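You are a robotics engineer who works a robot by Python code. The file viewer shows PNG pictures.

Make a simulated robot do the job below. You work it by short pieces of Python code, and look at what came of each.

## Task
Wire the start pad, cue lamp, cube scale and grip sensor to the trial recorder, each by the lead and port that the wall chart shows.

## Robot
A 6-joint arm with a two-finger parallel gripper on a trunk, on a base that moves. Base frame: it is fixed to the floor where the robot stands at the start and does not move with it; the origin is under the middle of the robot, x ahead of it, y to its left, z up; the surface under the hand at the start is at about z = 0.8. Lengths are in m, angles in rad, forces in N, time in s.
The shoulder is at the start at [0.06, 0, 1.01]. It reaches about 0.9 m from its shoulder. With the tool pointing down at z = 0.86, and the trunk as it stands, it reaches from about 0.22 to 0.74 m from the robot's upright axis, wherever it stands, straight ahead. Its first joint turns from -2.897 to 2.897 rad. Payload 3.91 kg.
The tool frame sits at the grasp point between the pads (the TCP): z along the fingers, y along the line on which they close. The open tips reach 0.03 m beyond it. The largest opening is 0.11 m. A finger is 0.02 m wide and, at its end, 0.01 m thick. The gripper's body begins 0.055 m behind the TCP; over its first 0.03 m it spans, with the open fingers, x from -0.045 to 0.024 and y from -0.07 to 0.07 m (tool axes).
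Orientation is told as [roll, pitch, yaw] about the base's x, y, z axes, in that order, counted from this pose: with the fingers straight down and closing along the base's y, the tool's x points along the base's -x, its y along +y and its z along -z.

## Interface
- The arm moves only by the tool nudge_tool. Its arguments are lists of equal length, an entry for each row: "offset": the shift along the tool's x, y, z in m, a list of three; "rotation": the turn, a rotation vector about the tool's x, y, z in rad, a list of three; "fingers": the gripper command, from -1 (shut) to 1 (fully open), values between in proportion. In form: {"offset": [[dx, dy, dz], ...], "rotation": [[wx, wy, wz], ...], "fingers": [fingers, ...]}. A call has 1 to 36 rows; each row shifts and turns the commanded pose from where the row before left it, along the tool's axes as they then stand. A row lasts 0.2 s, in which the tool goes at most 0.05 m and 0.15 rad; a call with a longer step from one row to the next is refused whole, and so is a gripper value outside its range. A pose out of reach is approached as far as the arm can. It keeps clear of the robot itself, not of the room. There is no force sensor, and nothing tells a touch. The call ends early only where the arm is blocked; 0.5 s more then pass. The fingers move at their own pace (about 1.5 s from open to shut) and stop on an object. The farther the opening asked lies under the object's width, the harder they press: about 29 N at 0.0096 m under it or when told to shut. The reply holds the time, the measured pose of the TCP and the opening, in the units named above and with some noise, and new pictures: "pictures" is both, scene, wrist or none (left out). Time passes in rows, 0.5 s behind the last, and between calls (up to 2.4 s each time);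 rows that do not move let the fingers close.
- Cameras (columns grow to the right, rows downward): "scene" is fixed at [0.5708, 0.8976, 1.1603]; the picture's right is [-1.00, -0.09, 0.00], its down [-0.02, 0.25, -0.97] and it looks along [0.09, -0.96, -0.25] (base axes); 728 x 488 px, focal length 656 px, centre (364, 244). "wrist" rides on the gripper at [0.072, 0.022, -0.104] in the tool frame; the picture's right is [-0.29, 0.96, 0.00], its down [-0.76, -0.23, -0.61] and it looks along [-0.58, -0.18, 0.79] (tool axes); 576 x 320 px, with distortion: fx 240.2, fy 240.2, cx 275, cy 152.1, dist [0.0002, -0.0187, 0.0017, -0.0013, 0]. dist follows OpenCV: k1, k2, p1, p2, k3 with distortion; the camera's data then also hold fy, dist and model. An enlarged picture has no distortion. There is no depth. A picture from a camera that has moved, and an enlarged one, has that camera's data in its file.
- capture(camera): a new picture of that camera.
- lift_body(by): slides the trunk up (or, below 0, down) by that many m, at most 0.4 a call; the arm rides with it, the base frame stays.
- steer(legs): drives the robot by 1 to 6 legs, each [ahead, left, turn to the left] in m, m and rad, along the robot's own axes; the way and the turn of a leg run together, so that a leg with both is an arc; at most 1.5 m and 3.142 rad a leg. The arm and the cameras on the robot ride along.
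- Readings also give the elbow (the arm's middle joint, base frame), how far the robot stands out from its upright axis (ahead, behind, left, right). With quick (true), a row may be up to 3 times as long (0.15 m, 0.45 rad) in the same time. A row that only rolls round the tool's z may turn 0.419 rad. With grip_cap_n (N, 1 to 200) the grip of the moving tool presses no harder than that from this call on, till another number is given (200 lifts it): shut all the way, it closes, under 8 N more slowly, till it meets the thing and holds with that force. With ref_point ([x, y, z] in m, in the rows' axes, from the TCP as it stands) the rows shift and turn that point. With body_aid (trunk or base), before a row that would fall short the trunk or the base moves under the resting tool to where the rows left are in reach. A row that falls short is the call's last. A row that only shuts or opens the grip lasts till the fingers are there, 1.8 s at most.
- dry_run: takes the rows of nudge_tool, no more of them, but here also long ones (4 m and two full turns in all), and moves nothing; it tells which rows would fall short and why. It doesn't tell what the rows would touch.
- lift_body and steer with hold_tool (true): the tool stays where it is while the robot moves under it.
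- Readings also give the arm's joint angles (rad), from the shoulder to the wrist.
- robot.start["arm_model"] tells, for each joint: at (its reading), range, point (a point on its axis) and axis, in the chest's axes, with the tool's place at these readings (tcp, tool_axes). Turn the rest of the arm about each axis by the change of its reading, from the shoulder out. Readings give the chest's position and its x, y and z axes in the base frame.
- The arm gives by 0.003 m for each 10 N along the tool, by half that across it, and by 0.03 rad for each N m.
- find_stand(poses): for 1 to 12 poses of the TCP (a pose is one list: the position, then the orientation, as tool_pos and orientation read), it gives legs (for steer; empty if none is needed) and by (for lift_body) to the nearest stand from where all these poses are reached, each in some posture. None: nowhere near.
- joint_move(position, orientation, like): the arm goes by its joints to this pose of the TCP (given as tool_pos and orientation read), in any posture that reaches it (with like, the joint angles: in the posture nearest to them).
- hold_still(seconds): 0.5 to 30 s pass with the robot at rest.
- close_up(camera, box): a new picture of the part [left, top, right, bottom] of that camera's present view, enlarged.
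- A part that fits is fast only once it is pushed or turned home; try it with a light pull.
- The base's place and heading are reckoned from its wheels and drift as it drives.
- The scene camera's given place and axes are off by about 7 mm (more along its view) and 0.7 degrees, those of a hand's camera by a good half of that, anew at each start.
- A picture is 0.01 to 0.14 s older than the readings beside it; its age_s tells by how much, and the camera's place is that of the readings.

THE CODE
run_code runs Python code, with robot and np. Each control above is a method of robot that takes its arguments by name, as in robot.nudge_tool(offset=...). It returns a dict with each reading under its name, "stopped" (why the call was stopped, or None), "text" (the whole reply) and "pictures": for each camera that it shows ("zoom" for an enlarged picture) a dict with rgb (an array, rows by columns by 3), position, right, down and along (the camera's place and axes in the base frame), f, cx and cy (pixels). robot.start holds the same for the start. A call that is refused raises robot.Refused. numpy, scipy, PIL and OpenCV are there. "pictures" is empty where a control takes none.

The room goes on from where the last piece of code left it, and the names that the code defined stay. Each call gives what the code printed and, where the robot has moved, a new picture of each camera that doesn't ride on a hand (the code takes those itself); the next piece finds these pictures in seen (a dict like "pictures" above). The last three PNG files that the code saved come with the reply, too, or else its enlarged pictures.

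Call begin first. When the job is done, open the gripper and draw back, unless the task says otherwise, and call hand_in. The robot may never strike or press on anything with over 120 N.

Request:
begin()

```text
The code runs in /workdir/runs/start0.
clock: 0.0
tool_pos: [0.3515, -0.187, 1.1633]
orientation: [0.001, -0.001, 0.001]
opening: 0.1103
joint angles: [0.571, 0.105, 0.0, 1.396, 0.0, 1.639, -0.571]
elbow: [0.0655, -0.0048, 1.3745]
trunk travel left (down, up): [-0.45, 0.14]
robot x, y, heading: [-0.0024, 0.0023, -0.0]
stands out: [0.404, 0.296, 0.296, 0.296]
chest position: [0.0013, 0.0005, 1.0099]
chest axes: [[1.0, 0.0, -0.0002], [0.0, 1.0, -0.0001], [0.0002, 0.0001, 1.0]]
at 0 s; pictures: scene
```

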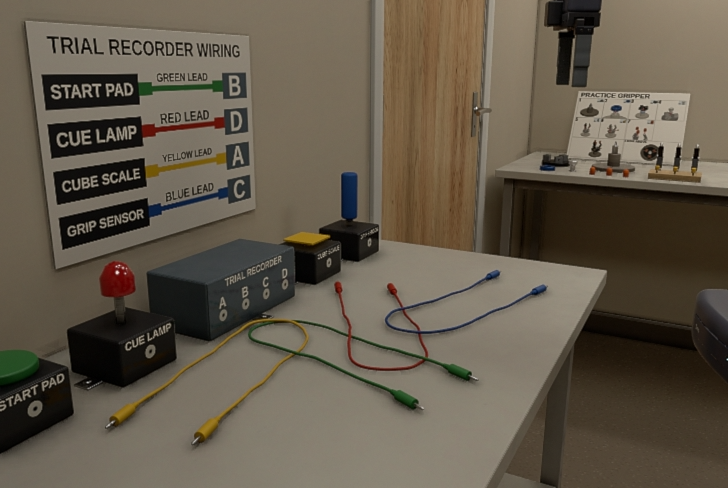

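```python
from PIL import Image
import json
print({k:(v if k!='pictures' else None) for k,v in robot.start.items()})
r=robot.capture(camera='wrist')
p=r['pictures']['wrist']
print({k:v for k,v in p.items() if k!='rgb'})
Image.fromarray(p['rgb']).resize((1152,640)).save('w.png')
z=robot.close_up(camera='scene',box=[0,0,300,280])
Image.fromarray(z['pictures']['zoom']['rgb']).save('z1.png')
z=robot.close_up(camera='scene',box=[0,220,400,488])
Image.fromarray(z['pictures']['zoom']['rgb']).save('z2.png')
print({k:v for k,v in z['pictures']['zoom'].items() if k!='rgb'})
```

```text
{'stopped': None, 'text': 'clock: 0.0\ntool_pos: [0.3515, -0.187, 1.1633]\norientation: [0.001, -0.001, 0.001]\nopening: 0.1103\njoint angles: [0.571, 0.105, 0.0, 1.396, 0.0, 1.639, -0.571]\nelbow: [0.0655, -0.0048, 1.3745]\ntrunk travel left (down, up): [-0.45, 0.14]\nrobot x, y, heading: [-0.0024, 0.0023, -0.0]\nstands out: [0.404, 0.296, 0.296, 0.296]\nchest position: [0.0013, 0.0005, 1.0099]\nchest axes: [[1.0, 0.0, -0.0002], [0.0, 1.0, -0.0001], [0.0002, 0.0001, 1.0]]', 'clock': 0.0, 'tool_pos': [0.3515, -0.187, 1.1633], 'orientation': [0.001, -0.001, 0.001], 'opening': 0.1103, 'joint angles': [0.571, 0.105, 0.0, 1.396, 0.0, 1.639, -0.571], 'elbow': [0.0655, -0.0048, 1.3745], 'trunk travel left (down, up)': [-0.45, 0.14], 'robot x, y, heading': [-0.0024, 0.0023, -0.0], 'stands out': [0.404, 0.296, 0.296, 0.296], 'chest position': [0.0013, 0.0005, 1.0099], 'chest axes': [[1.0, 0.0, -0.0002], [0.0, 1.0, -0.0001], [0.0002, 0.0001, 1.0]], 'pictures': None, 'arm_model': {'at': [0.57072, 0.10524, 0.0, 1.39696, 0.0, 1.63956, -0.57072], 'range': [[-2.86234, 2.86234], [-1.46608, 2.05949], [0.0, 0.0], [0.03491, 2.6529], [-2.86234, 2.86234], [-2.00713, 2.00713], [-3.00197, 3.00197]], 'point': [[0.0598, -0.0001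, -0.1655], [0.0598, -0.0001, 0.0002], [0.0694, -0.0064, 0.1088], [0.0668, -0.0047, 0.3653], [0.1588, -0.0638, 0.3428], [0.3506, -0.1869, 0.3585], [0.3506, -0.1869, 0.2885]], 'axis': [[0.0002, 0.0001, -1.0], [0.5402, 0.8415, 0.0002], [0.0, 0.0, 0.0], [0.5402, 0.8415, 0.0002], [0.8395, -0.539, 0.0687], [0.5402, 0.8415, 0.0002], [0.0001, 0.0001, -1.0]], 'slides': [False, False, False, False, False, False, False], 'tcp': [0.3506, -0.1869, 0.1535], 'tool_axes': [[-1.0, 0.0, -0.0001], [0.0, 1.0, 0.0001], [0.0001, 0.0001, -1.0]]}}
{'position': array([ 0.2778, -0.1646,  1.2692]), 'right': array([2.889e-01, 9.574e-01, 9.000e-04]), 'down': array([ 0.7599, -0.2299,  0.608 ]), 'along': array([ 0.5823, -0.1749, -0.794 ]), 'f': 240.2, 'cx': 275.0, 'cy': 152.1, 'fy': 240.2, 'dist': array([ 0.0002, -0.0187,  0.0017, -0.0013,  0.    ]), 'model': 'radial', 'age_s': 0.115}
{'position': array([0.5708, 0.8976, 1.1603]), 'right': array([-0.9961, -0.0883,  0.    ]), 'down': array([-0.0225,  0.2537, -0.967 ]), 'along': array([ 0.0854, -0.9632, -0.2547]), 'f': 1194.8, 'cx': 662.5, 'cy': 43.9, 'age_s': 0.114}
at 0 s; pictures: w.png, z1.png, z2.png
```

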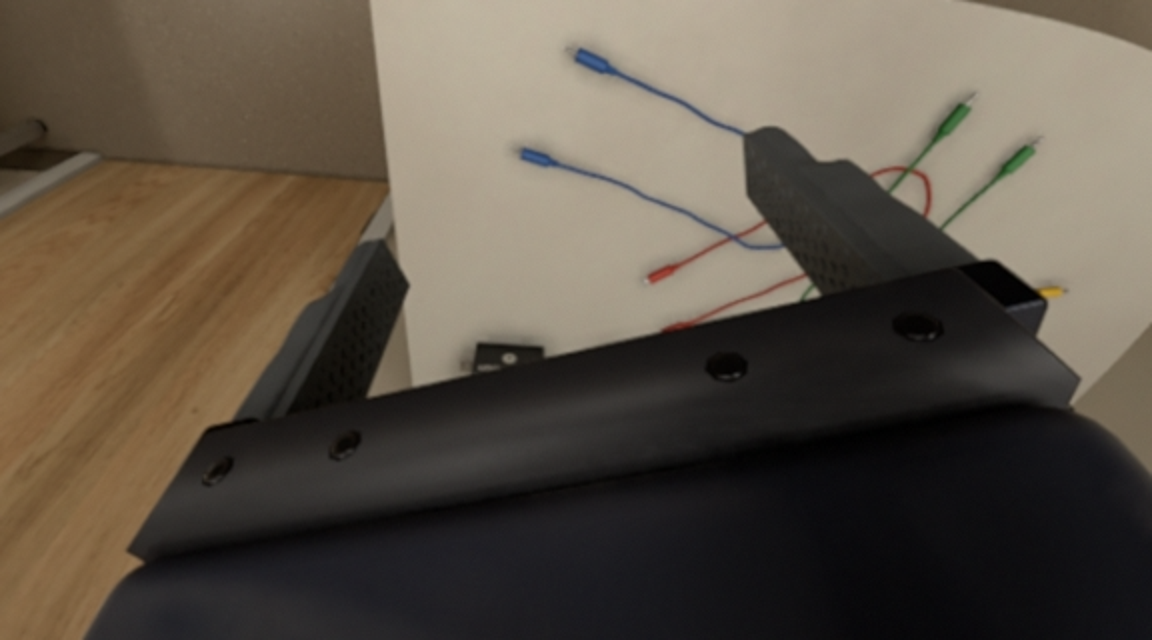

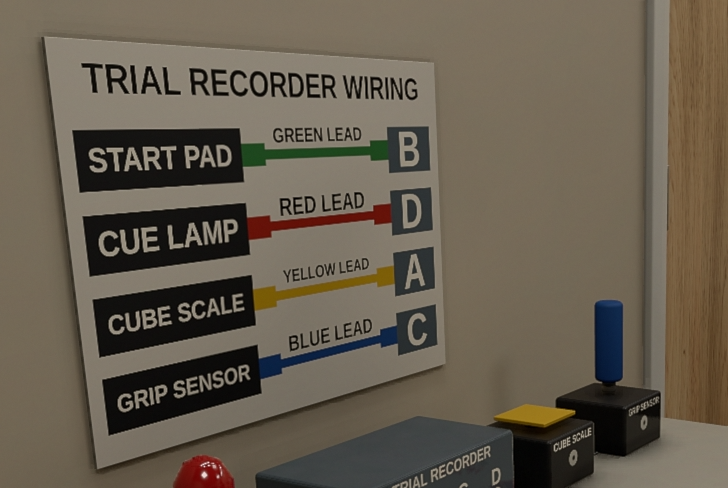

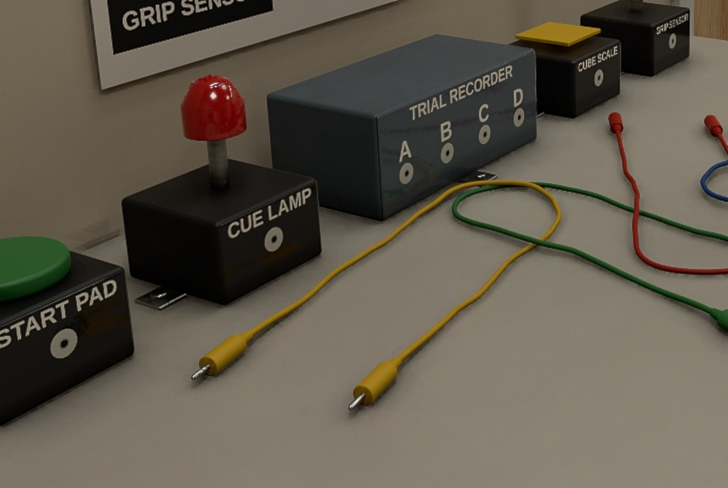

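```python
import cv2
from scipy.spatial.transform import Rotation as Rot
def ray(p,u,v):
    if 'dist' in p and p.get('dist') is not None:
        K=np.array([[p['f'],0,p['cx']],[0,p.get('fy',p['f']),p['cy']],[0,0,1.]])
        x,y=cv2.undistortPoints(np.array([[[u,v]]],float),K,np.array(p['dist'],float))[0,0]
    else:
        x=(u-p['cx'])/p['f'];y=(v-p['cy'])/p['f']
    d=np.array(p['right'])*x+np.array(p['down'])*y+np.array(p['along'])
    return np.array(p['position']),d/np.linalg.norm(d)
def onz(p,u,v,z=0.8):
    o,d=ray(p,u,v); return o+d*(z-o[2])/d[2]
def onx(p,u,v,x):
    o,d=ray(p,u,v); return o+d*(x-o[0])/d[0]
def proj(p,P):
    q=np.array(P)-p['position']; c=np.array([q@p['right'],q@p['down'],q@p['along']])
    x,y=c[0]/c[2],c[1]/c[2]
    if p.get('dist') is not None:
        k1,k2,p1,p2,k3=p['dist']; r2=x*x+y*y; s=1+k1*r2+k2*r2*r2
        x,y=x*s+2*p1*x*y+p2*(r2+2*x*x), y*s+p1*(r2+2*y*y)+2*p2*x*y
    return np.array([p['cx']+p['f']*x,p['cy']+p['f']*y])
np.set_printoptions(precision=4,suppress=True)
S=robot.capture(camera='scene')['pictures']['scene']
S0=S
for n,(u,v) in dict(y1=(122,415),y2=(206,431),g1=(405,399),g2=(459,372),r1=(338,288),r2=(392,289),b1=(493,275),b2=(539,290)).items():
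    print(n,onz(S,u,v,0.807))
for n,(u,v) in dict(start_r=(73,415),start_l=(0,452),lamp_l=(123,387),lamp_r=(176,359),lamp_b=(71,372),rec_l=(210,340),rec_r=(294,298),rec_b=(150,320),sc_l=(314,285),sc_r=(340,272),gs_l=(358,261),gs_r=(379,251),tabcorner=(607,271),tabedge=(497,487),tabfar=(380,240),yloop=(300,325),gloop=(250,332),rloop=(385,370),bloop=(387,320)).items():
    print(n,onz(S,u,v,0.8))
z=robot.close_up(camera='scene',box=[200,210,400,345])
Image.fromarray(z['pictures']['zoom']['rgb']).save('z1.png')
z=robot.close_up(camera='scene',box=[230,250,570,430])
Image.fromarray(z['pictures']['zoom']['rgb']).save('z2.png')
z=robot.close_up(camera='scene',box=[100,380,230,466])
Image.fromarray(z['pictures']['zoom']['rgb']).save('z3.png')
```

```text
y1 [0.8824 0.2946 0.807 ]
y2 [0.7832 0.318  0.807 ]
g1 [0.5839 0.2328 0.807 ]
g2 [0.5205 0.1591 0.807 ]
r1 [ 0.7072 -0.1448  0.807 ]
r2 [ 0.6163 -0.1476  0.807 ]
b1 [ 0.4398 -0.2417  0.807 ]
b2 [ 0.3717 -0.164   0.807 ]
start_r [0.9414 0.2874 0.8   ]
start_l [0.9757 0.3621 0.8   ]
lamp_l [0.9163 0.2197 0.8   ]
lamp_r [0.8823 0.1385 0.8   ]
lamp_b [0.998  0.1869 0.8   ]
rec_l [0.858  0.0741 0.8   ]
rec_r [ 0.7754 -0.1081  0.8   ]
rec_b [0.9712 0.0082 0.8   ]
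sc_l [ 0.7536 -0.178   0.8   ]
sc_r [ 0.7179 -0.258   0.8   ]
gs_l [ 0.6918 -0.3335  0.8   ]
gs_r [ 0.6556 -0.411   0.8   ]
tabcorner [ 0.223  -0.3082  0.8   ]
tabedge [0.4974 0.3758 0.8   ]
tabfar [ 0.6595 -0.5026  0.8   ]
yloop [0.7439 0.0082 0.8   ]
gloop [0.8102 0.0409 0.8   ]
rloop [0.6111 0.1469 0.8   ]
bloop [ 0.6179 -0.0231  0.8   ]
at 0 s; pictures: z1.png, z2.png, z3.png
```

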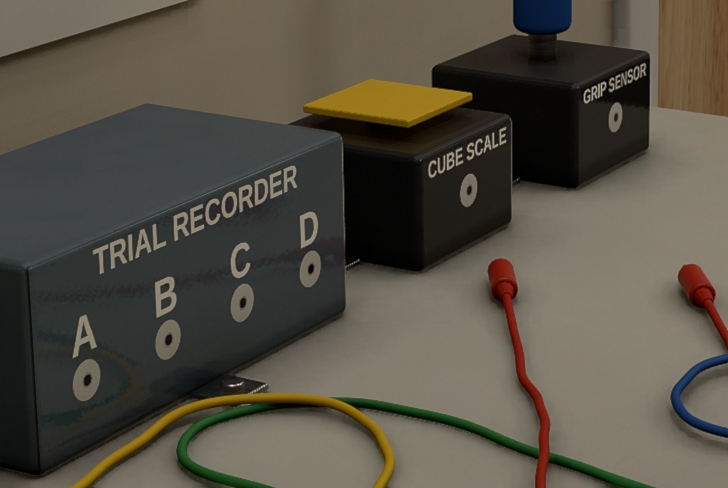

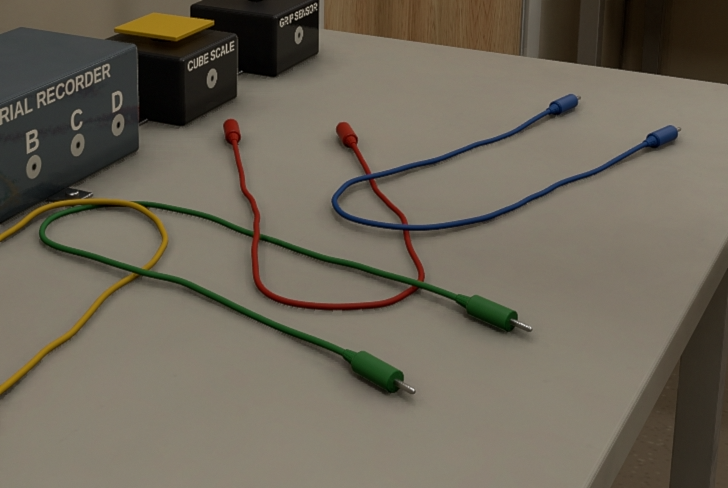

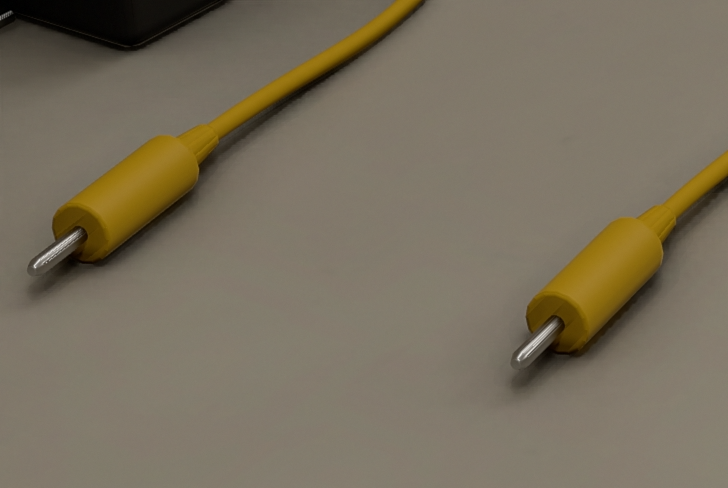

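```python
W=robot.capture(camera='wrist')['pictures']['wrist']
for (u,v) in [(186,2),(195,90),(205,190),(490,2),(530,11),(572,24)]:
    print((u,v),onz(W,u,v,0.8))
for n,(u,v) in dict(b2=(296,30),b1=(268,78),r2=(330,137),g2=(476,60),g1=(509,80)).items(): print(n,onz(W,u,v,0.807))
z=robot.close_up(camera='scene',box=[230,305,330,372])
Image.fromarray(z['pictures']['zoom']['rgb']).save('z1.png')
z=robot.close_up(camera='scene',box=[330,290,460,377])
Image.fromarray(z['pictures']['zoom']['rgb']).save('z2.png')
z=robot.close_up(camera='scene',box=[500,0,650,100])
Image.fromarray(z['pictures']['zoom']['rgb']).save('z3.png')
```

```text
(186, 2) [ 0.2763 -0.3186  0.8   ]
(195, 90) [ 0.4204 -0.3786  0.8   ]
(205, 190) [ 0.6928 -0.4935  0.8   ]
(490, 2) [0.4187 0.1767 0.8   ]
(530, 11) [0.4508 0.2546 0.8   ]
(572, 24) [0.4917 0.3549 0.8   ]
b2 [ 0.3698 -0.1534  0.807 ]
b1 [ 0.4374 -0.2266  0.807 ]
r2 [ 0.6114 -0.1318  0.807 ]
g2 [0.5157 0.1634 0.807 ]
g1 [0.5773 0.2382 0.807 ]
at 0 s; pictures: z1.png, z2.png, z3.png
```

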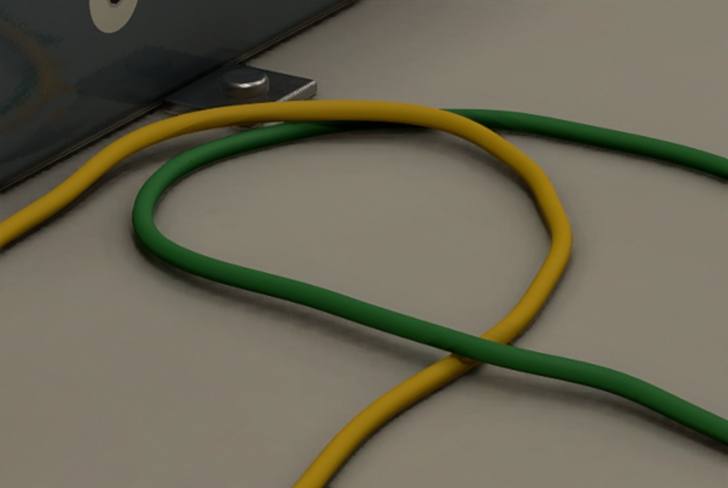

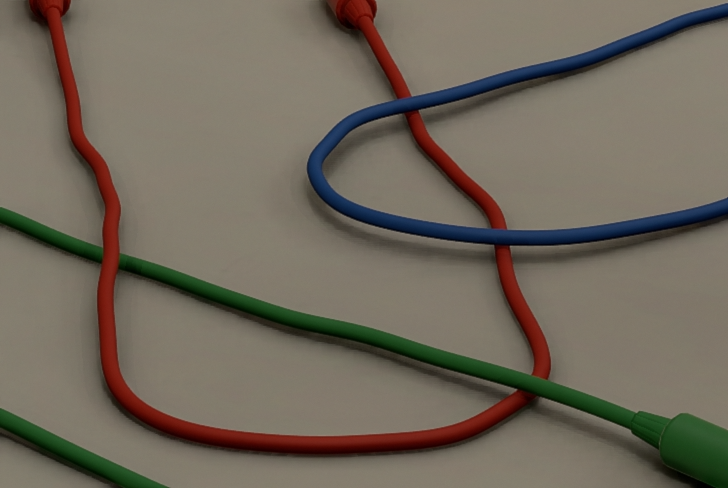

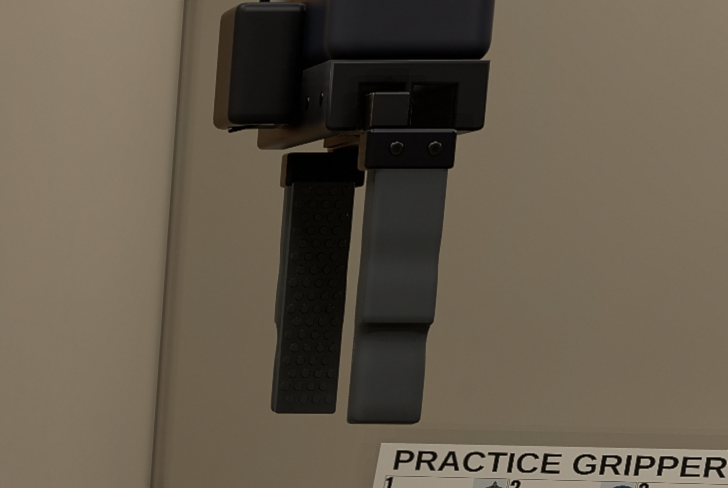

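```python
R0=np.diag([-1.,1,-1])
def Rof(o): return Rot.from_euler('xyz',o).as_matrix()@R0
def Oof(R): return Rot.from_matrix(R@R0).as_euler('xyz')
last={}
def upd(r):
    global last
    last=r
    if r.get('stopped'): print('STOPPED',r['stopped'])
    return r
def pose(): return np.array(last['tool_pos']),Rof(last['orientation'])
def save(p,n,s=1):
    im=Image.fromarray(p['rgb'])
    if s!=1: im=im.resize((int(im.width*s),int(im.height*s)),Image.LANCZOS)
    im.save(n)
r=upd(robot.steer(legs=[[0,0,-0.393],[0,0.295,0]]))
print(r['text'])
```

```text
clock: 3.3
tool_pos: [0.3684, -0.0341, 1.1632]
orientation: [-0.002, -0.001, -0.4]
opening: 0.1103
joint angles: [0.571, 0.106, 0.0, 1.396, 0.0, 1.639, -0.571]
elbow: [0.1756, 0.2469, 1.3726]
trunk travel left (down, up): [-0.45, 0.14]
robot x, y, heading: [0.1177, 0.2718, -0.399]
stands out: [0.404, 0.296, 0.296, 0.296]
chest position: [0.1161, 0.2756, 1.0101]
chest axes: [[0.921, -0.3895, -0.0002], [0.3895, 0.921, 0.0003], [0.0001, -0.0003, 1.0]]
at 3 s; pictures: scene
```

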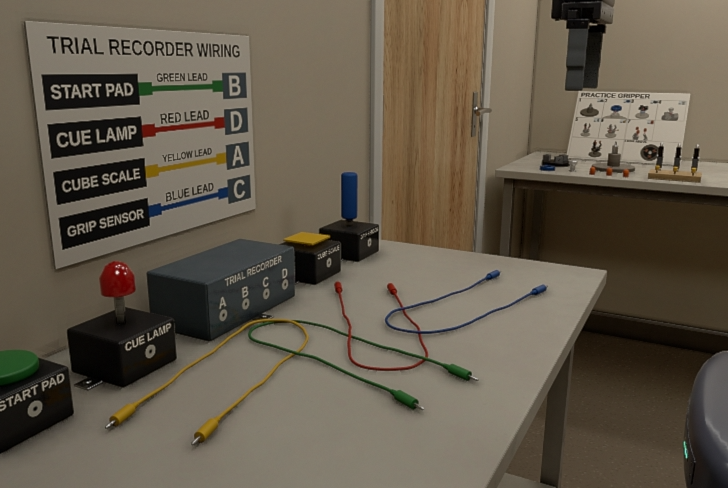

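```python
TH=np.radians(-22.5)
RT=Rot.from_euler('z',TH).as_matrix()
def B(p): return RT@np.array(p,float)      # table -> base
def T(p): return RT.T@np.array(p,float)    # base -> table
def RR(yaw,tilt,roll=0):  # degrees, table frame; tilt>0: fingers lean forward
    return RT@Rot.from_euler('xyz',np.radians([roll,-tilt,yaw])).as_matrix()@R0
def showpose():
    p,R=pose(); e=np.degrees(Rot.from_matrix(RT.T@R@R0).as_euler('xyz'))
    print('T pos',T(p),'yaw %.2f tilt %.2f roll %.2f'%(e[2],-e[1],e[0]),'open',last['opening'],'q',last['joint angles'],'t',last['clock'])
FING=1.0
def rows_to(p0,Ra,p1,Rb,step,rstep):
    rv=Rot.from_matrix(Ra.T@Rb).as_rotvec()
    n=max(1,int(np.ceil(max(np.linalg.norm(p1-p0)/step,np.linalg.norm(rv)/rstep))))
    off=[];rot=[];Rc=Ra.copy()
    for i in range(n):
        off.append((Rc.T@(p1-p0)/n).tolist()); rot.append((rv/n).tolist())
        Rc=Rc@Rot.from_rotvec(rv/n).as_matrix()
    return off,rot
def path(wps,step=0.03,rstep=0.1,f=None,dry=False,start=None,**kw):
    global FING
    if f is not None and not dry: FING=f
    p,R=pose() if start is None else start
    off=[];rot=[]
    for (q,Q) in wps:
        q=B(q); o,w=rows_to(p,R,q,Q,step,rstep); off+=o;rot+=w; p,R=q,Q
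    if dry:
        return robot.dry_run(offset=off,rotation=rot,fingers=[FING]*len(off))['text']
    for i in range(0,len(off),36):
        r=upd(robot.nudge_tool(offset=off[i:i+36],rotation=rot[i:i+36],fingers=[FING]*len(off[i:i+36]),**kw))
        if r['stopped']: print(r['text']); return False
    return True
def go(q,Q,**kw): return path([(q,Q)],**kw)
def cap(cam='wrist'):
    r=robot.capture(camera=cam); return r['pictures'][cam]
def zoom(cam,box):
    r=robot.close_up(camera=cam,box=[float(b) for b in box]); return r['pictures']['zoom']
showpose()
go([0.60,0.295,0.96],RR(0,30)); showpose()
r=robot.capture(camera='wrist'); print(r['text'])
W=r['pictures']['wrist']; save(W,'w.png',2)
```

```text
T pos [0.3534 0.1095 1.1632] yaw -0.42 tilt 0.06 roll -0.11 open 0.1103 q [0.571, 0.106, 0.0, 1.396, 0.0, 1.639, -0.571] t 3.3
T pos [0.5985 0.2952 0.9609] yaw 0.10 tilt 29.68 roll -0.06 open 0.1103 q [0.002, 0.539, 0.0, 1.573, 0.01, 0.511, -0.016] t 6.9
taken
at 7 s; pictures: scene, w.png
```

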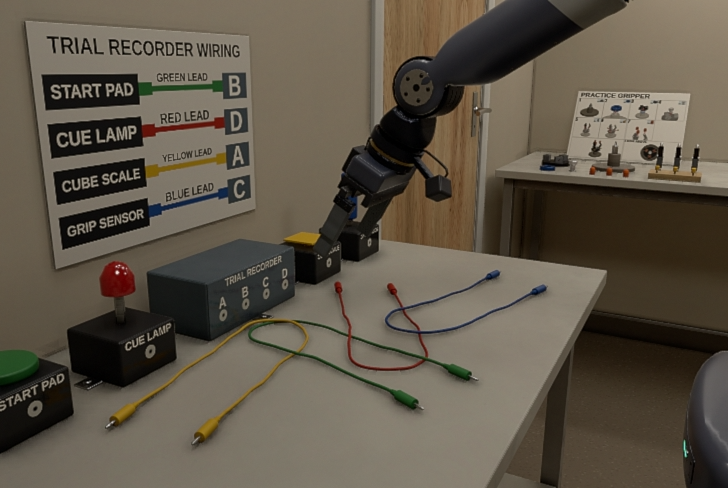

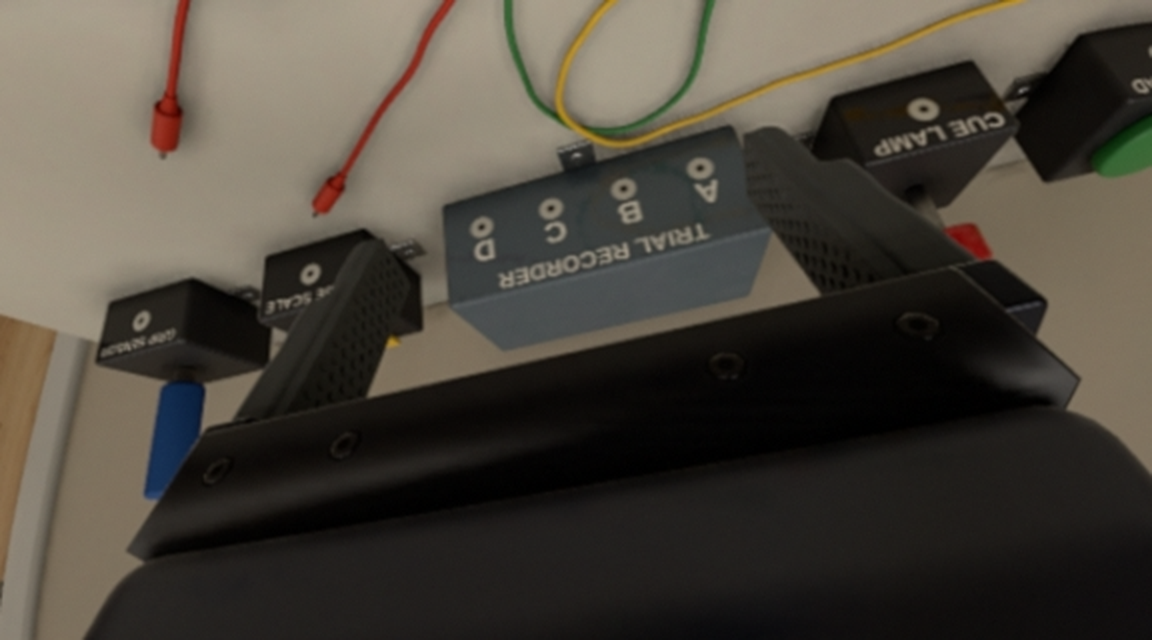

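```python
print(r.keys())
Z=zoom('wrist',[225,60,375,143]); save(Z,'z1.png'); print({k:v for k,v in Z.items() if k!='rgb'},Z['rgb'].shape)
Z=zoom('wrist',[280,70,376,123]); save(Z,'z2.png'); print({k:v for k,v in Z.items() if k!='rgb'},Z['rgb'].shape)
print({k:v for k,v in W.items() if k!='rgb'})
for i in range(6):
    r=upd(robot.hold_still(seconds=0.5)); print(r['tool_pos'],r['orientation'],r['joint angles'],r['chest position'],r['opening'])
for i in range(4):
    p=cap(); print(p['position'],p['along'],p['right'])
```

```text
dict_keys(['stopped', 'text', 'taken', 'pictures'])
{'position': array([0.5689, 0.1075, 1.0158]), 'right': array([0.5995, 0.7872, 0.1448]), 'down': array([ 0.2427, -0.3513,  0.9042]), 'along': array([ 0.7626, -0.5069, -0.4017]), 'f': 919.1, 'cx': 191.1, 'cy': 354.6, 'age_s': 0.12} (320, 576, 3)
{'position': array([0.5689, 0.1075, 1.0158]), 'right': array([0.5995, 0.7872, 0.1448]), 'down': array([ 0.2427, -0.3513,  0.9042]), 'along': array([ 0.7626, -0.5069, -0.4017]), 'f': 1434.9, 'cx': -30.1, 'cy': 493.5, 'age_s': 0.12} (320, 576, 3)
{'position': array([0.5689, 0.1075, 1.0158]), 'right': array([0.5995, 0.7872, 0.1448]), 'down': array([ 0.2427, -0.3513,  0.9042]), 'along': array([ 0.7626, -0.5069, -0.4017]), 'f': 240.2, 'cx': 275.0, 'cy': 152.1, 'fy': 240.2, 'dist': array([ 0.0002, -0.0187,  0.0017, -0.0013,  0.    ]), 'model': 'radial', 'age_s': 0.12}
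[0.6659, 0.0438, 0.9609] [-0.001, -0.518, -0.391] [0.002, 0.539, 0.0, 1.574, 0.01, 0.511, -0.016] [0.1178, 0.2759, 1.0098] 0.1103
[0.6659, 0.0438, 0.961] [-0.001, -0.518, -0.391] [0.002, 0.539, 0.0, 1.574, 0.01, 0.511, -0.016] [0.1178, 0.2759, 1.0098] 0.1103
[0.6659, 0.0438, 0.9609] [-0.001, -0.518, -0.391] [0.002, 0.539, 0.0, 1.574, 0.01, 0.511, -0.016] [0.1178, 0.2759, 1.0098] 0.1103
[0.6659, 0.0438, 0.9609] [-0.001, -0.518, -0.391] [0.002, 0.539, 0.0, 1.574, 0.01, 0.511, -0.016] [0.1178, 0.2759, 1.0098] 0.1103
[0.6659, 0.0438, 0.9609] [-0.001, -0.518, -0.391] [0.002, 0.539, 0.0, 1.574, 0.01, 0.511, -0.016] [0.1178, 0.2759, 1.0098] 0.1103
[0.6659, 0.0438, 0.9609] [-0.001, -0.518, -0.391] [0.002, 0.539, 0.0, 1.574, 0.01, 0.511, -0.016] [0.1178, 0.2759, 1.0098] 0.1103
[0.5689 0.1076 1.0158] [ 0.7627 -0.5067 -0.4018] [0.5992 0.7875 0.1443]
[0.5689 0.1076 1.0158] [ 0.7627 -0.5067 -0.4018] [0.5992 0.7875 0.1443]
[0.5689 0.1076 1.0158] [ 0.7627 -0.5067 -0.4018] [0.5992 0.7875 0.1443]
[0.5689 0.1076 1.0158] [ 0.7627 -0.5067 -0.4018] [0.5992 0.7875 0.1443]
at 10 s; pictures: scene, z1.png, z2.png
```

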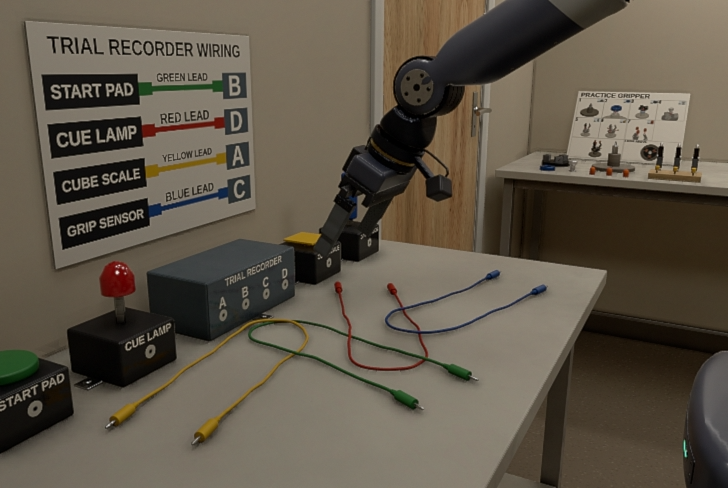

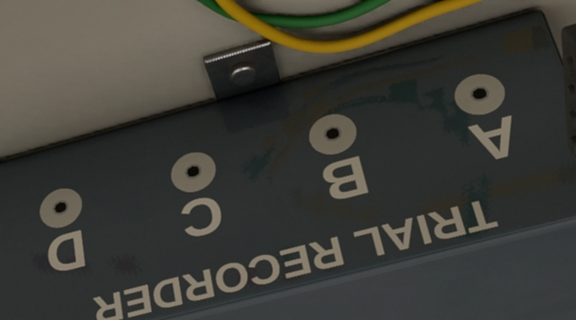

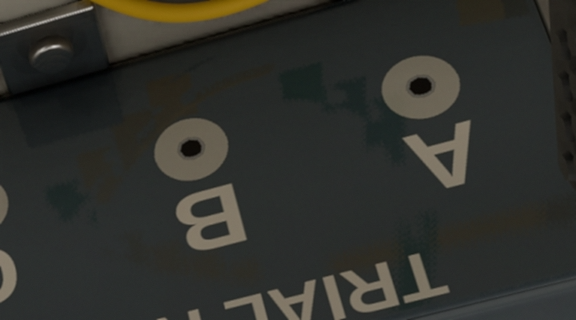

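```python
from scipy import ndimage as ndi
from scipy.optimize import least_squares
def rings(Z):
    g=cv2.GaussianBlur(Z['rgb'].astype(np.float32).mean(2),(0,0),0.8)
    out=[]
    for th in np.linspace(55,110,8):
        m=(g>th).astype(np.uint8)
        cs,h=cv2.findContours(m,cv2.RETR_CCOMP,cv2.CHAIN_APPROX_NONE)
        if h is None: continue
        for i,c in enumerate(cs):
            if h[0][i][3]!=-1 or h[0][i][2]==-1 or len(c)<40: continue
            e=cv2.fitEllipse(c); A=np.pi*e[1][0]*e[1][1]/4
            if abs(cv2.contourArea(c)/A-1)>0.03: continue
            x,y,w,hh=cv2.boundingRect(c)
            if x<2 or y<2 or x+w>g.shape[1]-2 or y+hh>g.shape[0]-2: continue
            a=np.radians(e[2]); d=c[:,0,:]-np.array(e[0]); u=d@np.array([np.cos(a),np.sin(a)])/(e[1][0]/2); v=d@np.array([-np.sin(a),np.cos(a)])/(e[1][1]/2)
            res=np.std(np.hypot(u,v))*np.mean(e[1])/2
            if res>0.7: continue
            ks=[j for j in range(len(cs)) if h[0][j][3]==i]
            k=max(ks,key=lambda j:cv2.contourArea(cs[j]))
            M=cv2.moments(cs[k])
            if M['m00']<4: continue
            hc=np.array([M['m10'],M['m01']])/M['m00']
            if np.linalg.norm(hc-e[0])>0.12*min(e[1]) or M['m00']/A>0.25: continue
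            out.append([*e[0],*hc,*e[1]])
    res=[]
    for o in out:
        for r_ in res:
            if np.hypot(r_[0][0]-o[0],r_[0][1]-o[1])<6: r_.append(o);break
        else: res.append([o])
    return [np.median(np.array(r_),0) for r_ in res]
print(rings(Z))
guess={}
for n,(u,v) in dict(A=(700,168),B=(623,189),C=(551,209),D=(482,228),lamp=(923,109),scale=(310,274),grip=(141,321)).items():
    o,d=ray(W,u/2,v/2); o=T(o);d=T(d); guess[n]=o+d*(0.761-o[0])/d[0]; print(n,guess[n])
```

```text
[array([190.8137, 149.1344, 190.6988, 147.9253,  59.9746,  73.5038]), array([420.4925,  86.9406, 420.1176,  85.721 ,  61.5447,  77.2742])]
A [0.761  0.3767 0.822 ]
B [0.761  0.3251 0.8218]
C [0.761  0.2741 0.8218]
D [0.761  0.2226 0.8217]
lamp [0.761  0.5135 0.8231]
scale [0.761  0.0811 0.8198]
grip [ 0.761  -0.083   0.8186]
at 10 s; pictures: none, as the robot has not moved
```

```python
def zbox(cam,u,v,k=6):
    Wd,Ht=(576,320) if cam=='wrist' else (728,488)
    w,h=Wd/k,Ht/k
    l=min(max(u-w/2,0),Wd-w); t=min(max(v-h/2,0),Ht-h)
    return zoom(cam,[l,t,l+w,t+h])
def see_ports(names,G=None,tol=60,k=5):
    G=G or guess
    W=cap(); out={}
    for n in names:
        P=B(G[n]); 
        if (P-W['position'])@W['along']<0.03: continue
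        u,v=proj(W,P)
        if not(10<u<566 and 8<v<230): continue
        Z=zbox('wrist',u,v,k); pu=proj(Z,P)
        rs=rings(Z)
        if not rs: continue
        b=min(rs,key=lambda r:np.hypot(*(r[:2]-pu)))
        if np.hypot(*(b[:2]-pu))>tol: continue
        out[n]=dict(x=(b[0]-Z['cx'])/Z['f'],y=(b[1]-Z['cy'])/Z['f'],pos=Z['position'].copy(),R=np.array([Z['right'],Z['down'],Z['along']]).T,size=b[4:]/Z['f'],err=b[:2]-pu)
    return out
for n in guess: 
    o=T(W['position']); guess[n]=o+(guess[n]-o)*0.965
OBS=[]
names=['A','B','C','D','lamp','scale']
def collect():
    o=see_ports(names,tol=80); OBS.append((o,pose())); print({k:np.round(v['err']) for k,v in o.items()})
collect()
for q,Q in [([0.62,0.295,0.91],RR(0,30)),([0.66,0.36,0.91],RR(0,25)),([0.66,0.22,0.91],RR(0,25)),([0.63,0.25,0.93],RR(25,30)),([0.63,0.36,0.93],RR(-25,30))]:
    go(q,Q); showpose(); collect()
```

```text
{'A': array([4., 0.]), 'B': array([ 5., -1.]), 'C': array([ 3., -1.]), 'D': array([ 3., -2.]), 'lamp': array([ 4., -0.]), 'scale': array([ 5., -1.])}
T pos [0.6193 0.2959 0.9094] yaw -0.07 tilt 30.08 roll 0.23 open 0.1103 q [0.003, 0.672, 0.0, 1.543, 0.021, 0.4, -0.026] t 10.9
{'A': array([ 4., -2.]), 'B': array([ 6., -3.]), 'C': array([ 4., -3.]), 'D': array([ 4., -3.]), 'lamp': array([-0., -2.])}
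T pos [0.6607 0.3607 0.9091] yaw -0.07 tilt 24.92 roll -0.06 open 0.1103 q [-0.126, 0.787, 0.0, 1.299, -0.087, 0.625, 0.18] t 11.9
{'A': array([18., -1.]), 'B': array([17., -3.]), 'C': array([12., -4.]), 'lamp': array([24., -1.]), 'scale': array([ 4., -2.])}
T pos [0.6604 0.2192 0.9097] yaw -0.07 tilt 25.04 roll -0.06 open 0.1103 q [0.148, 0.791, 0.0, 1.29, 0.112, 0.632, -0.232] t 13.9
{'A': array([11.,  2.]), 'C': array([11., -0.]), 'D': array([11., -1.])}
T pos [0.6307 0.2504 0.9316] yaw 25.14 tilt 30.14 roll -0.06 open 0.1103 q [0.185, 0.695, 0.0, 1.419, 0.506, 0.649, -0.977] t 15.4
{'A': array([-6., -3.]), 'B': array([-5., -3.]), 'C': array([-7., -4.]), 'D': array([-8., -4.]), 'scale': array([-8., -0.])}
T pos [0.6286 0.3604 0.9314] yaw -25.11 tilt 30.08 roll 0.17 open 0.1103 q [-0.223, 0.7, 0.0, 1.417, -0.52, 0.658, 1.011] t 17.7
{'A': array([20.,  0.]), 'B': array([19., -1.]), 'C': array([15., -2.]), 'D': array([12., -2.])}
at 18 s; pictures: scene, 073_zoom.png, 074_zoom.png, 075_zoom.png
```

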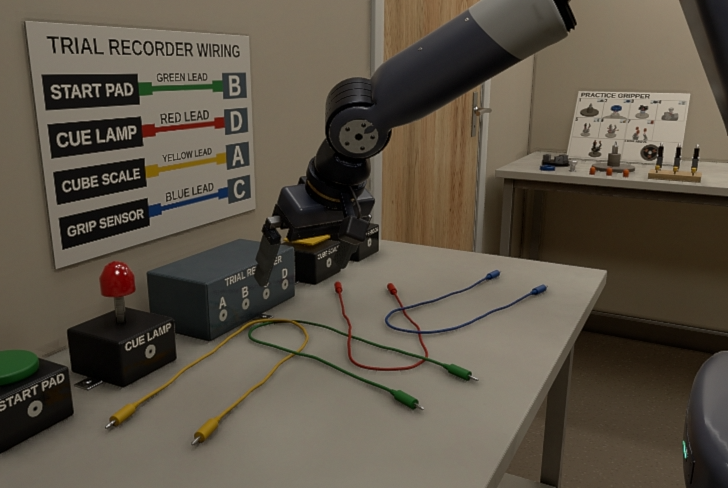

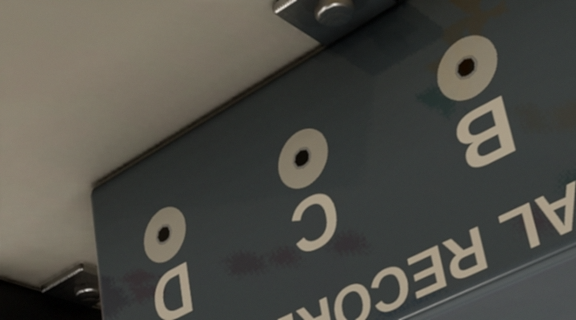

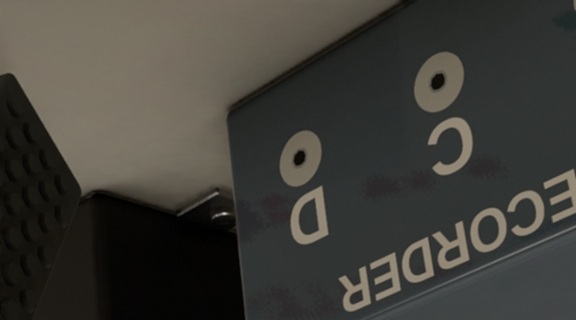

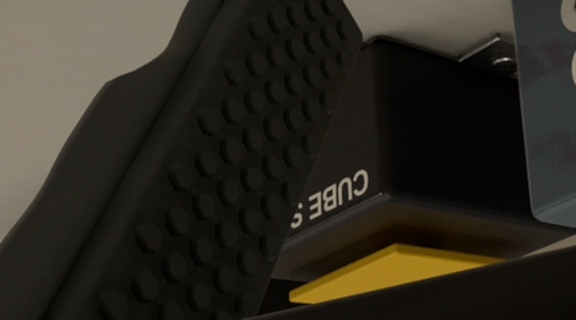

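```python
for q,Q in [([0.66,0.30,0.95],RR(0,10)),([0.66,0.33,0.94],RR(0,20,-20)),([0.66,0.27,0.94],RR(0,20,20)),([0.69,0.30,0.89],RR(0,20)),([0.56,0.30,0.90],RR(0,40)),([0.64,0.44,0.93],RR(0,25)),([0.64,0.15,0.93],RR(0,25))]:
    go(q,Q); showpose(); collect()
def fitcal(OBS,names,prior=True):
    def res(x):
        dR=Rot.from_rotvec(x[:3]).as_matrix(); dt=x[3:6]; out=[]
        for o,_ in OBS:
            for n,v in o.items():
                if n not in names: continue
                P=B(x[6+3*names.index(n):9+3*names.index(n)])
                c=(v['R']@dR).T@(P-(v['pos']+v['R']@dt))
                out+=[(c[0]/c[2]-v['x'])*c[2]*1000,(c[1]/c[2]-v['y'])*c[2]*1000]
        if prior: out+=list(x[:3]/0.007*0.2)+list(x[3:6]/0.004*0.2)
        return np.array(out)
    x0=np.r_[np.zeros(6),np.concatenate([guess[n] for n in names])]
    s=least_squares(res,x0,x_scale=0.001)
    cov=np.linalg.inv(s.jac.T@s.jac)*np.mean(s.fun**2)
    print('rms mm',np.sqrt(np.mean(s.fun**2)),'max',np.abs(s.fun).max()); print('rot',s.x[:3],'dt',s.x[3:6],'sd',np.sqrt(np.diag(cov))[:9]*1000)
    for i,n in enumerate(names): print(n,s.x[6+3*i:9+3*i])
    return s
sol=fitcal(OBS,names)
```

```text
T pos [0.6597 0.3005 0.9475] yaw -0.07 tilt 9.97 roll 0.06 open 0.1103 q [-0.007, 0.829, 0.0, 1.037, 0.003, 1.1, 0.0] t 19.5
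{'A': array([4., 6.]), 'B': array([5., 5.]), 'C': array([2., 4.]), 'D': array([1., 2.]), 'lamp': array([3., 7.]), 'scale': array([-0.,  3.])}
T pos [0.661  0.3285 0.9394] yaw 0.44 tilt 20.11 roll -20.34 open 0.1103 q [-0.194, 0.808, 0.0, 1.169, -0.513, 0.946, 0.501] t 21.3
{'B': array([ 2., -2.]), 'C': array([-1., -3.]), 'D': array([-3., -4.]), 'lamp': array([4., 3.]), 'scale': array([-4., -3.])}
T pos [0.6581 0.2707 0.9416] yaw -0.19 tilt 19.71 roll 20.17 open 0.1103 q [0.178, 0.808, 0.0, 1.168, 0.506, 0.955, -0.497] t 23.9
{'A': array([9., 0.]), 'B': array([11., -0.]), 'C': array([ 8., -0.]), 'D': array([ 7., -0.]), 'lamp': array([ 8., -0.]), 'scale': array([9., 2.])}
T pos [0.6905 0.2991 0.8898] yaw -0.13 tilt 20.00 roll -0.06 open 0.1103 q [-0.009, 0.909, 0.0, 1.117, 0.0, 0.764, 0.002] t 25.2
{'B': array([10.,  5.]), 'C': array([6., 3.]), 'lamp': array([3., 7.]), 'scale': array([0., 5.])}
T pos [0.5604 0.3009 0.8996] yaw 0.04 tilt 40.05 roll -0.06 open 0.1103 q [-0.009, 0.569, 0.0, 1.873, -0.061, 0.0, 0.061] t 27.2
{'A': array([-3., -7.]), 'B': array([-1., -7.]), 'C': array([-2., -7.]), 'D': array([-2., -6.]), 'lamp': array([ -4., -11.])}
T pos [0.6401 0.4389 0.9307] yaw -0.13 tilt 25.21 roll -0.11 open 0.1103 q [-0.284, 0.744, 0.0, 1.306, -0.19, 0.675, 0.403] t 29.0
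{'A': array([12., -5.]), 'D': array([ 5., -7.]), 'lamp': array([20., -7.]), 'scale': array([ 2., -4.])}
T pos [0.6423 0.1505 0.9295] yaw 0.15 tilt 24.92 roll 0.11 open 0.1103 q [0.286, 0.757, 0.0, 1.283, 0.197, 0.691, -0.422] t 32.1
{'A': array([-1.,  4.]), 'B': array([3., 3.]), 'D': array([3., 1.]), 'scale': array([10.,  2.])}
rms mm 0.5970581109870094 max 2.2900531172610576
rot [-0.0082  0.0089 -0.0027] dt [-0.0045  0.0057  0.002 ] sd [2.0323 1.808  1.3089 0.7578 0.8623 0.5029 0.5991 0.6252 0.6576]
A [0.7577 0.3723 0.8332]
B [0.7576 0.3221 0.8332]
C [0.7573 0.2723 0.8335]
D [0.7571 0.2225 0.8335]
lamp [0.7607 0.5081 0.8311]
scale [0.7573 0.087  0.8329]
at 32 s; pictures: scene, 129_zoom.png, 130_zoom.png, 131_zoom.png
```

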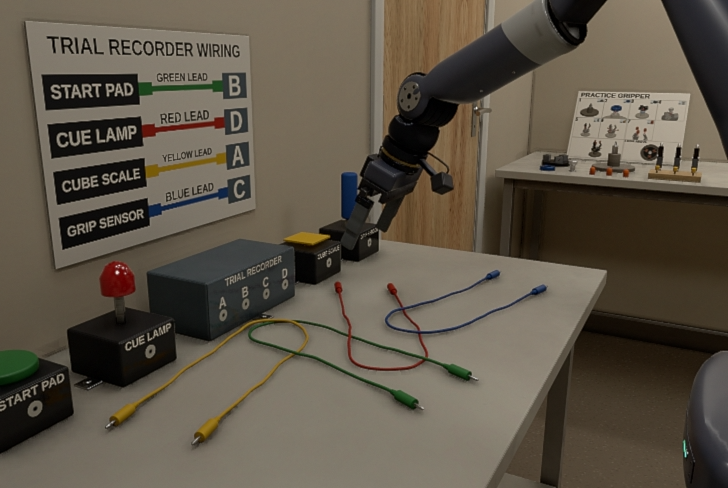

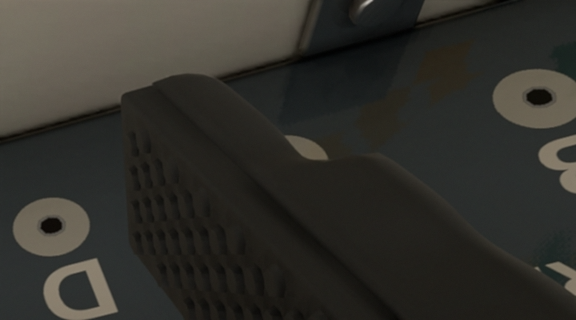

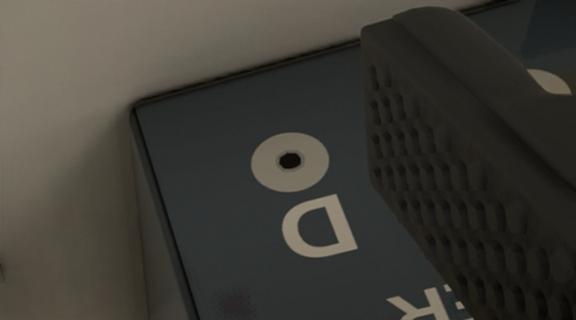

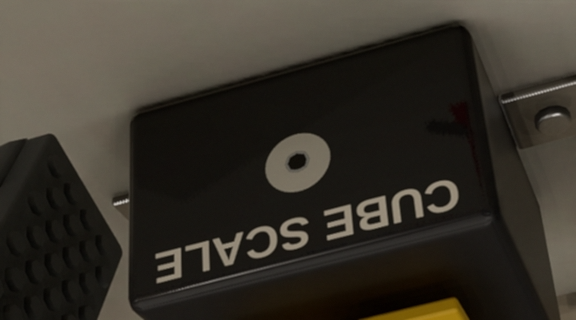

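```python
i=0
for o,_ in OBS:
    k=len(o)*2; print(list(o.keys()),np.round(sol.fun[i:i+k],1)); i+=k
AM=robot.start['arm_model']
def fk(r):
    q=np.array(r['joint angles'])-np.array(AM['at'])
    Rm=np.eye(3);t=np.zeros(3)
    for j in range(7):
        ax=np.array(AM['axis'][j]); 
        if np.linalg.norm(ax)==0: continue
        Rj=Rot.from_rotvec(ax/np.linalg.norm(ax)*q[j]).as_matrix(); pt=np.array(AM['point'][j])
        t=t+Rm@(pt-Rj@pt); Rm=Rm@Rj
    p=Rm@np.array(AM['tcp'])+t; Rt=Rm@np.array(AM['tool_axes']).T
    C=np.array(r['chest axes']).T
    return np.array(r['chest position'])+C@p, C@Rt
for n in names: guess[n]=sol.x[6+3*names.index(n):9+3*names.index(n)].copy()
go([0.66,0.295,0.90],RR(0,20))
for dy in [0,0,0.002,0.002,-0.002,-0.002,0.02,-0.02,0]:
    r=upd(robot.nudge_tool(offset=[[0,dy,0]],rotation=[[0,0,0]],fingers=[1]))
    o=see_ports(['B']); p,R=fk(r)
    print(dy,T(r['tool_pos']),r['orientation'],'fk',T(p),Oof(R),'img mm',np.round(np.array([o['B']['x'],o['B']['y']])*220,2),'err',np.round(o['B']['err']*220/1200,2))
```

```text
['A', 'B', 'C', 'D', 'lamp', 'scale'] [ 0.2 -0.5 -0.2 -0.3 -0.2 -0.4 -0.2 -0.4  0.  -0.5 -0.4 -0.6]
['A', 'B', 'C', 'D', 'lamp'] [ 0.3  0.1 -0.   0.2  0.   0.2  0.   0.1  0.1 -0.1]
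['A', 'B', 'C', 'lamp', 'scale'] [-1.6  0.1 -1.6  0.3 -1.4  0.4 -2.3 -0.3 -0.4  0.6]
['A', 'C', 'D'] [-1.4  0.6 -1.3  0.5 -1.1  0.4]
['A', 'B', 'C', 'D', 'scale'] [ 0.1 -0.2 -0.1 -0.1  0.1  0.1  0.2 -0.   0.3 -0.1]
['A', 'B', 'C', 'D'] [ 0.4 -0.7  0.  -0.5  0.  -0.6  0.1 -0.8]
['A', 'B', 'C', 'D', 'lamp', 'scale'] [ 1.1 -1.   0.6 -0.8  0.3 -0.7  0.1 -0.6  1.7 -0.4 -0.3 -0.5]
['B', 'C', 'D', 'lamp', 'scale'] [ 0.4  0.3  0.6  0.3  0.7  0.2 -0.3  0.5  1.2  0.2]
['A', 'B', 'C', 'D', 'lamp', 'scale'] [ 0.6 -0.1  0.2  0.2  0.3  0.2  0.1  0.3  0.   0.5 -0.1  0.5]
['B', 'C', 'lamp', 'scale'] [ 0.3 -0.3  0.4 -0.2 -0.5 -0.   0.9 -0.4]
['A', 'B', 'C', 'D', 'lamp'] [ 1.1  0.5  0.9  0.4  1.1  0.3  1.1 -0.1  1.   0.1]
['A', 'D', 'lamp', 'scale'] [-0.6  0.4 -1.   0.7  0.2  0.  -0.8  0.7]
['A', 'B', 'D', 'scale'] [-0.3  0.5 -0.6  0.5 -0.1  0.3 -0.2 -0.1]
0 [0.6596 0.2964 0.8996] [-0.004, -0.35, -0.392] fk [0.6585 0.2953 0.8989] [-0.0018 -0.3478 -0.392 ] img mm [ 44.5  -20.64] err [ 3.66 -5.76]
0 [0.6596 0.2965 0.8996] [-0.004, -0.35, -0.392] fk [0.6586 0.2952 0.8989] [-0.0018 -0.3478 -0.3921] img mm [ 44.48 -20.61] err [ 3.64 -5.76]
0.002 [0.6597 0.2961 0.8988] [-0.004, -0.35, -0.392] fk [0.6596 0.2967 0.8996] [-0.0023 -0.3488 -0.3917] img mm [ 43.68 -20.73] err [ 3.86 -7.48]
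0.002 [0.6592 0.3008 0.8995] [-0.004, -0.35, -0.392] fk [0.6586 0.2988 0.8989] [-0.0015 -0.3478 -0.3936] img mm [ 40.94 -20.15] err [ 2.77 -7.46]
-0.002 [0.66   0.2987 0.9005] [-0.004, -0.35, -0.392] fk [0.6588 0.2966 0.9001] [-0.0022 -0.3498 -0.3918] img mm [ 42.33 -20.33] err [ 2.19 -6.36]
-0.002 [0.6592 0.2951 0.9003] [-0.004, -0.35, -0.392] fk [0.658  0.2942 0.8995] [-0.0012 -0.3479 -0.3938] img mm [ 44.48 -20.81] err [ 1.44 -6.73]
0.02 [0.6593 0.3156 0.9017] [-0.004, -0.35, -0.392] fk [0.6583 0.3151 0.9001] [-0.0023 -0.3481 -0.3937] img mm [ 27.38 -16.52] err [ 2.59 -6.71]
-0.02 [0.66   0.2953 0.899 ] [-0.004, -0.35, -0.392] fk [0.6584 0.2954 0.9001] [-0.0013 -0.3479 -0.3917] img mm [ 44.5 -20.9] err [ 2.03 -6.84]
0 [0.6601 0.295  0.8988] [-0.004, -0.35, -0.392] fk [0.6588 0.2953 0.9001] [-0.0018 -0.3498 -0.392 ] img mm [ 44.74 -20.98] err [ 1.82 -6.94]
at 39 s; pictures: scene, 154_zoom.png, 157_zoom.png, 160_zoom.png
```

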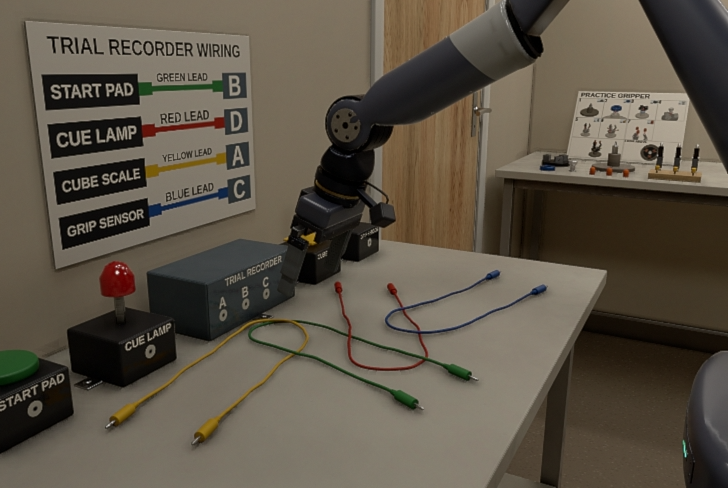

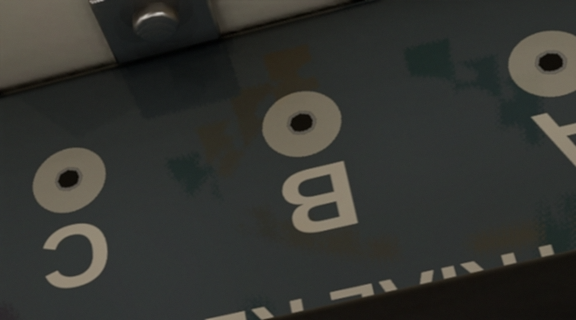

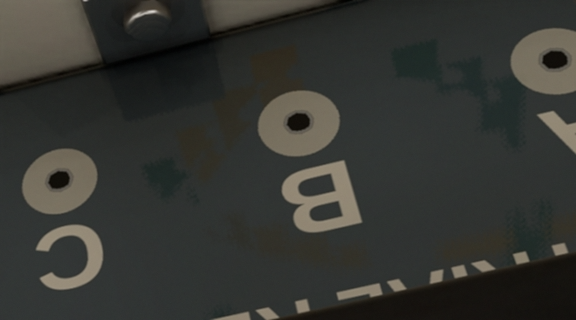

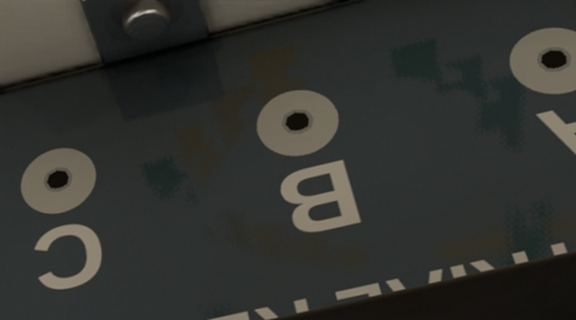

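```python
dRc=Rot.from_rotvec(sol.x[:3]).as_matrix(); dtc=sol.x[3:6].copy()
def cal(p):
    q=dict(p); R=np.array([p['right'],p['down'],p['along']]).T
    q['position']=p['position']+R@dtc; R2=R@dRc
    q['right'],q['down'],q['along']=R2.T
    return q
p,R=pose(); Wc=cal(cap()); print('cam in tool',R.T@(Wc['position']-p))
def projN(p,P):
    q=P-p['position']; c=np.stack([q@p['right'],q@p['down'],q@p['along']],-1)
    x,y=c[...,0]/c[...,2],c[...,1]/c[...,2]
    if p.get('dist') is not None:
        k1,k2,p1,p2,k3=p['dist']; r2=x*x+y*y; s=1+k1*r2+k2*r2*r2
        x,y=x*s+2*p1*x*y+p2*(r2+2*x*x), y*s+p1*(r2+2*y*y)+2*p2*x*y
        x=np.where(r2>3.5,1e3,x)
    x=np.where(c[...,2]<=0,1e3,x)
    return p['cx']+p['f']*x,p['cy']+p['f']*y
def topmap(p,n0=0.30,n1=0.80,t0=-0.17,t1=0.77,res=0.0008,z=0.802,grid=0.05):
    ns=np.arange(n1,n0,-res); ts=np.arange(t1,t0,-res)
    N,Tt=np.meshgrid(ns,ts,indexing='ij'); P=np.stack([N,Tt,np.full_like(N,z)],-1)@RT.T
    u,v=projN(p,P)
    im=cv2.remap(p['rgb'],u.astype(np.float32),v.astype(np.float32),cv2.INTER_CUBIC)
    im=np.clip(im.astype(float)*1.4,0,255).astype(np.uint8).copy()
    if grid:
        for n in np.arange(np.ceil(n0/grid)*grid,n1,grid):
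            y=int(round((n1-n)/res)); cv2.line(im,(0,y),(12,y),(0,255,255),1); cv2.putText(im,'%.2f'%n,(14,y+4),0,0.38,(0,255,255),1)
            for t in np.arange(np.ceil(t0/grid)*grid,t1,grid):
                cv2.circle(im,(int(round((t1-t)/res)),y),1,(0,255,255),-1)
        for t in np.arange(np.ceil(t0/grid)*grid,t1,grid):
            x=int(round((t1-t)/res)); cv2.putText(im,'%.2f'%t,(x-14,12),0,0.38,(0,255,255),1)
    return im
go([0.58,0.295,1.15],RR(0,-12)); showpose()
W=cal(cap()); save(W,'w.png',2)
Image.fromarray(topmap(W)).save('m.png')
```

```text
cam in tool [ 0.0687  0.0152 -0.108 ]
T pos [0.5781 0.2936 1.1478] yaw -0.13 tilt -11.40 roll 0.23 open 0.1103 q [0.005, 0.737, 0.0, 0.599, 0.0, 2.007, -0.01] t 40.9
at 41 s; pictures: scene, w.png, m.png
```

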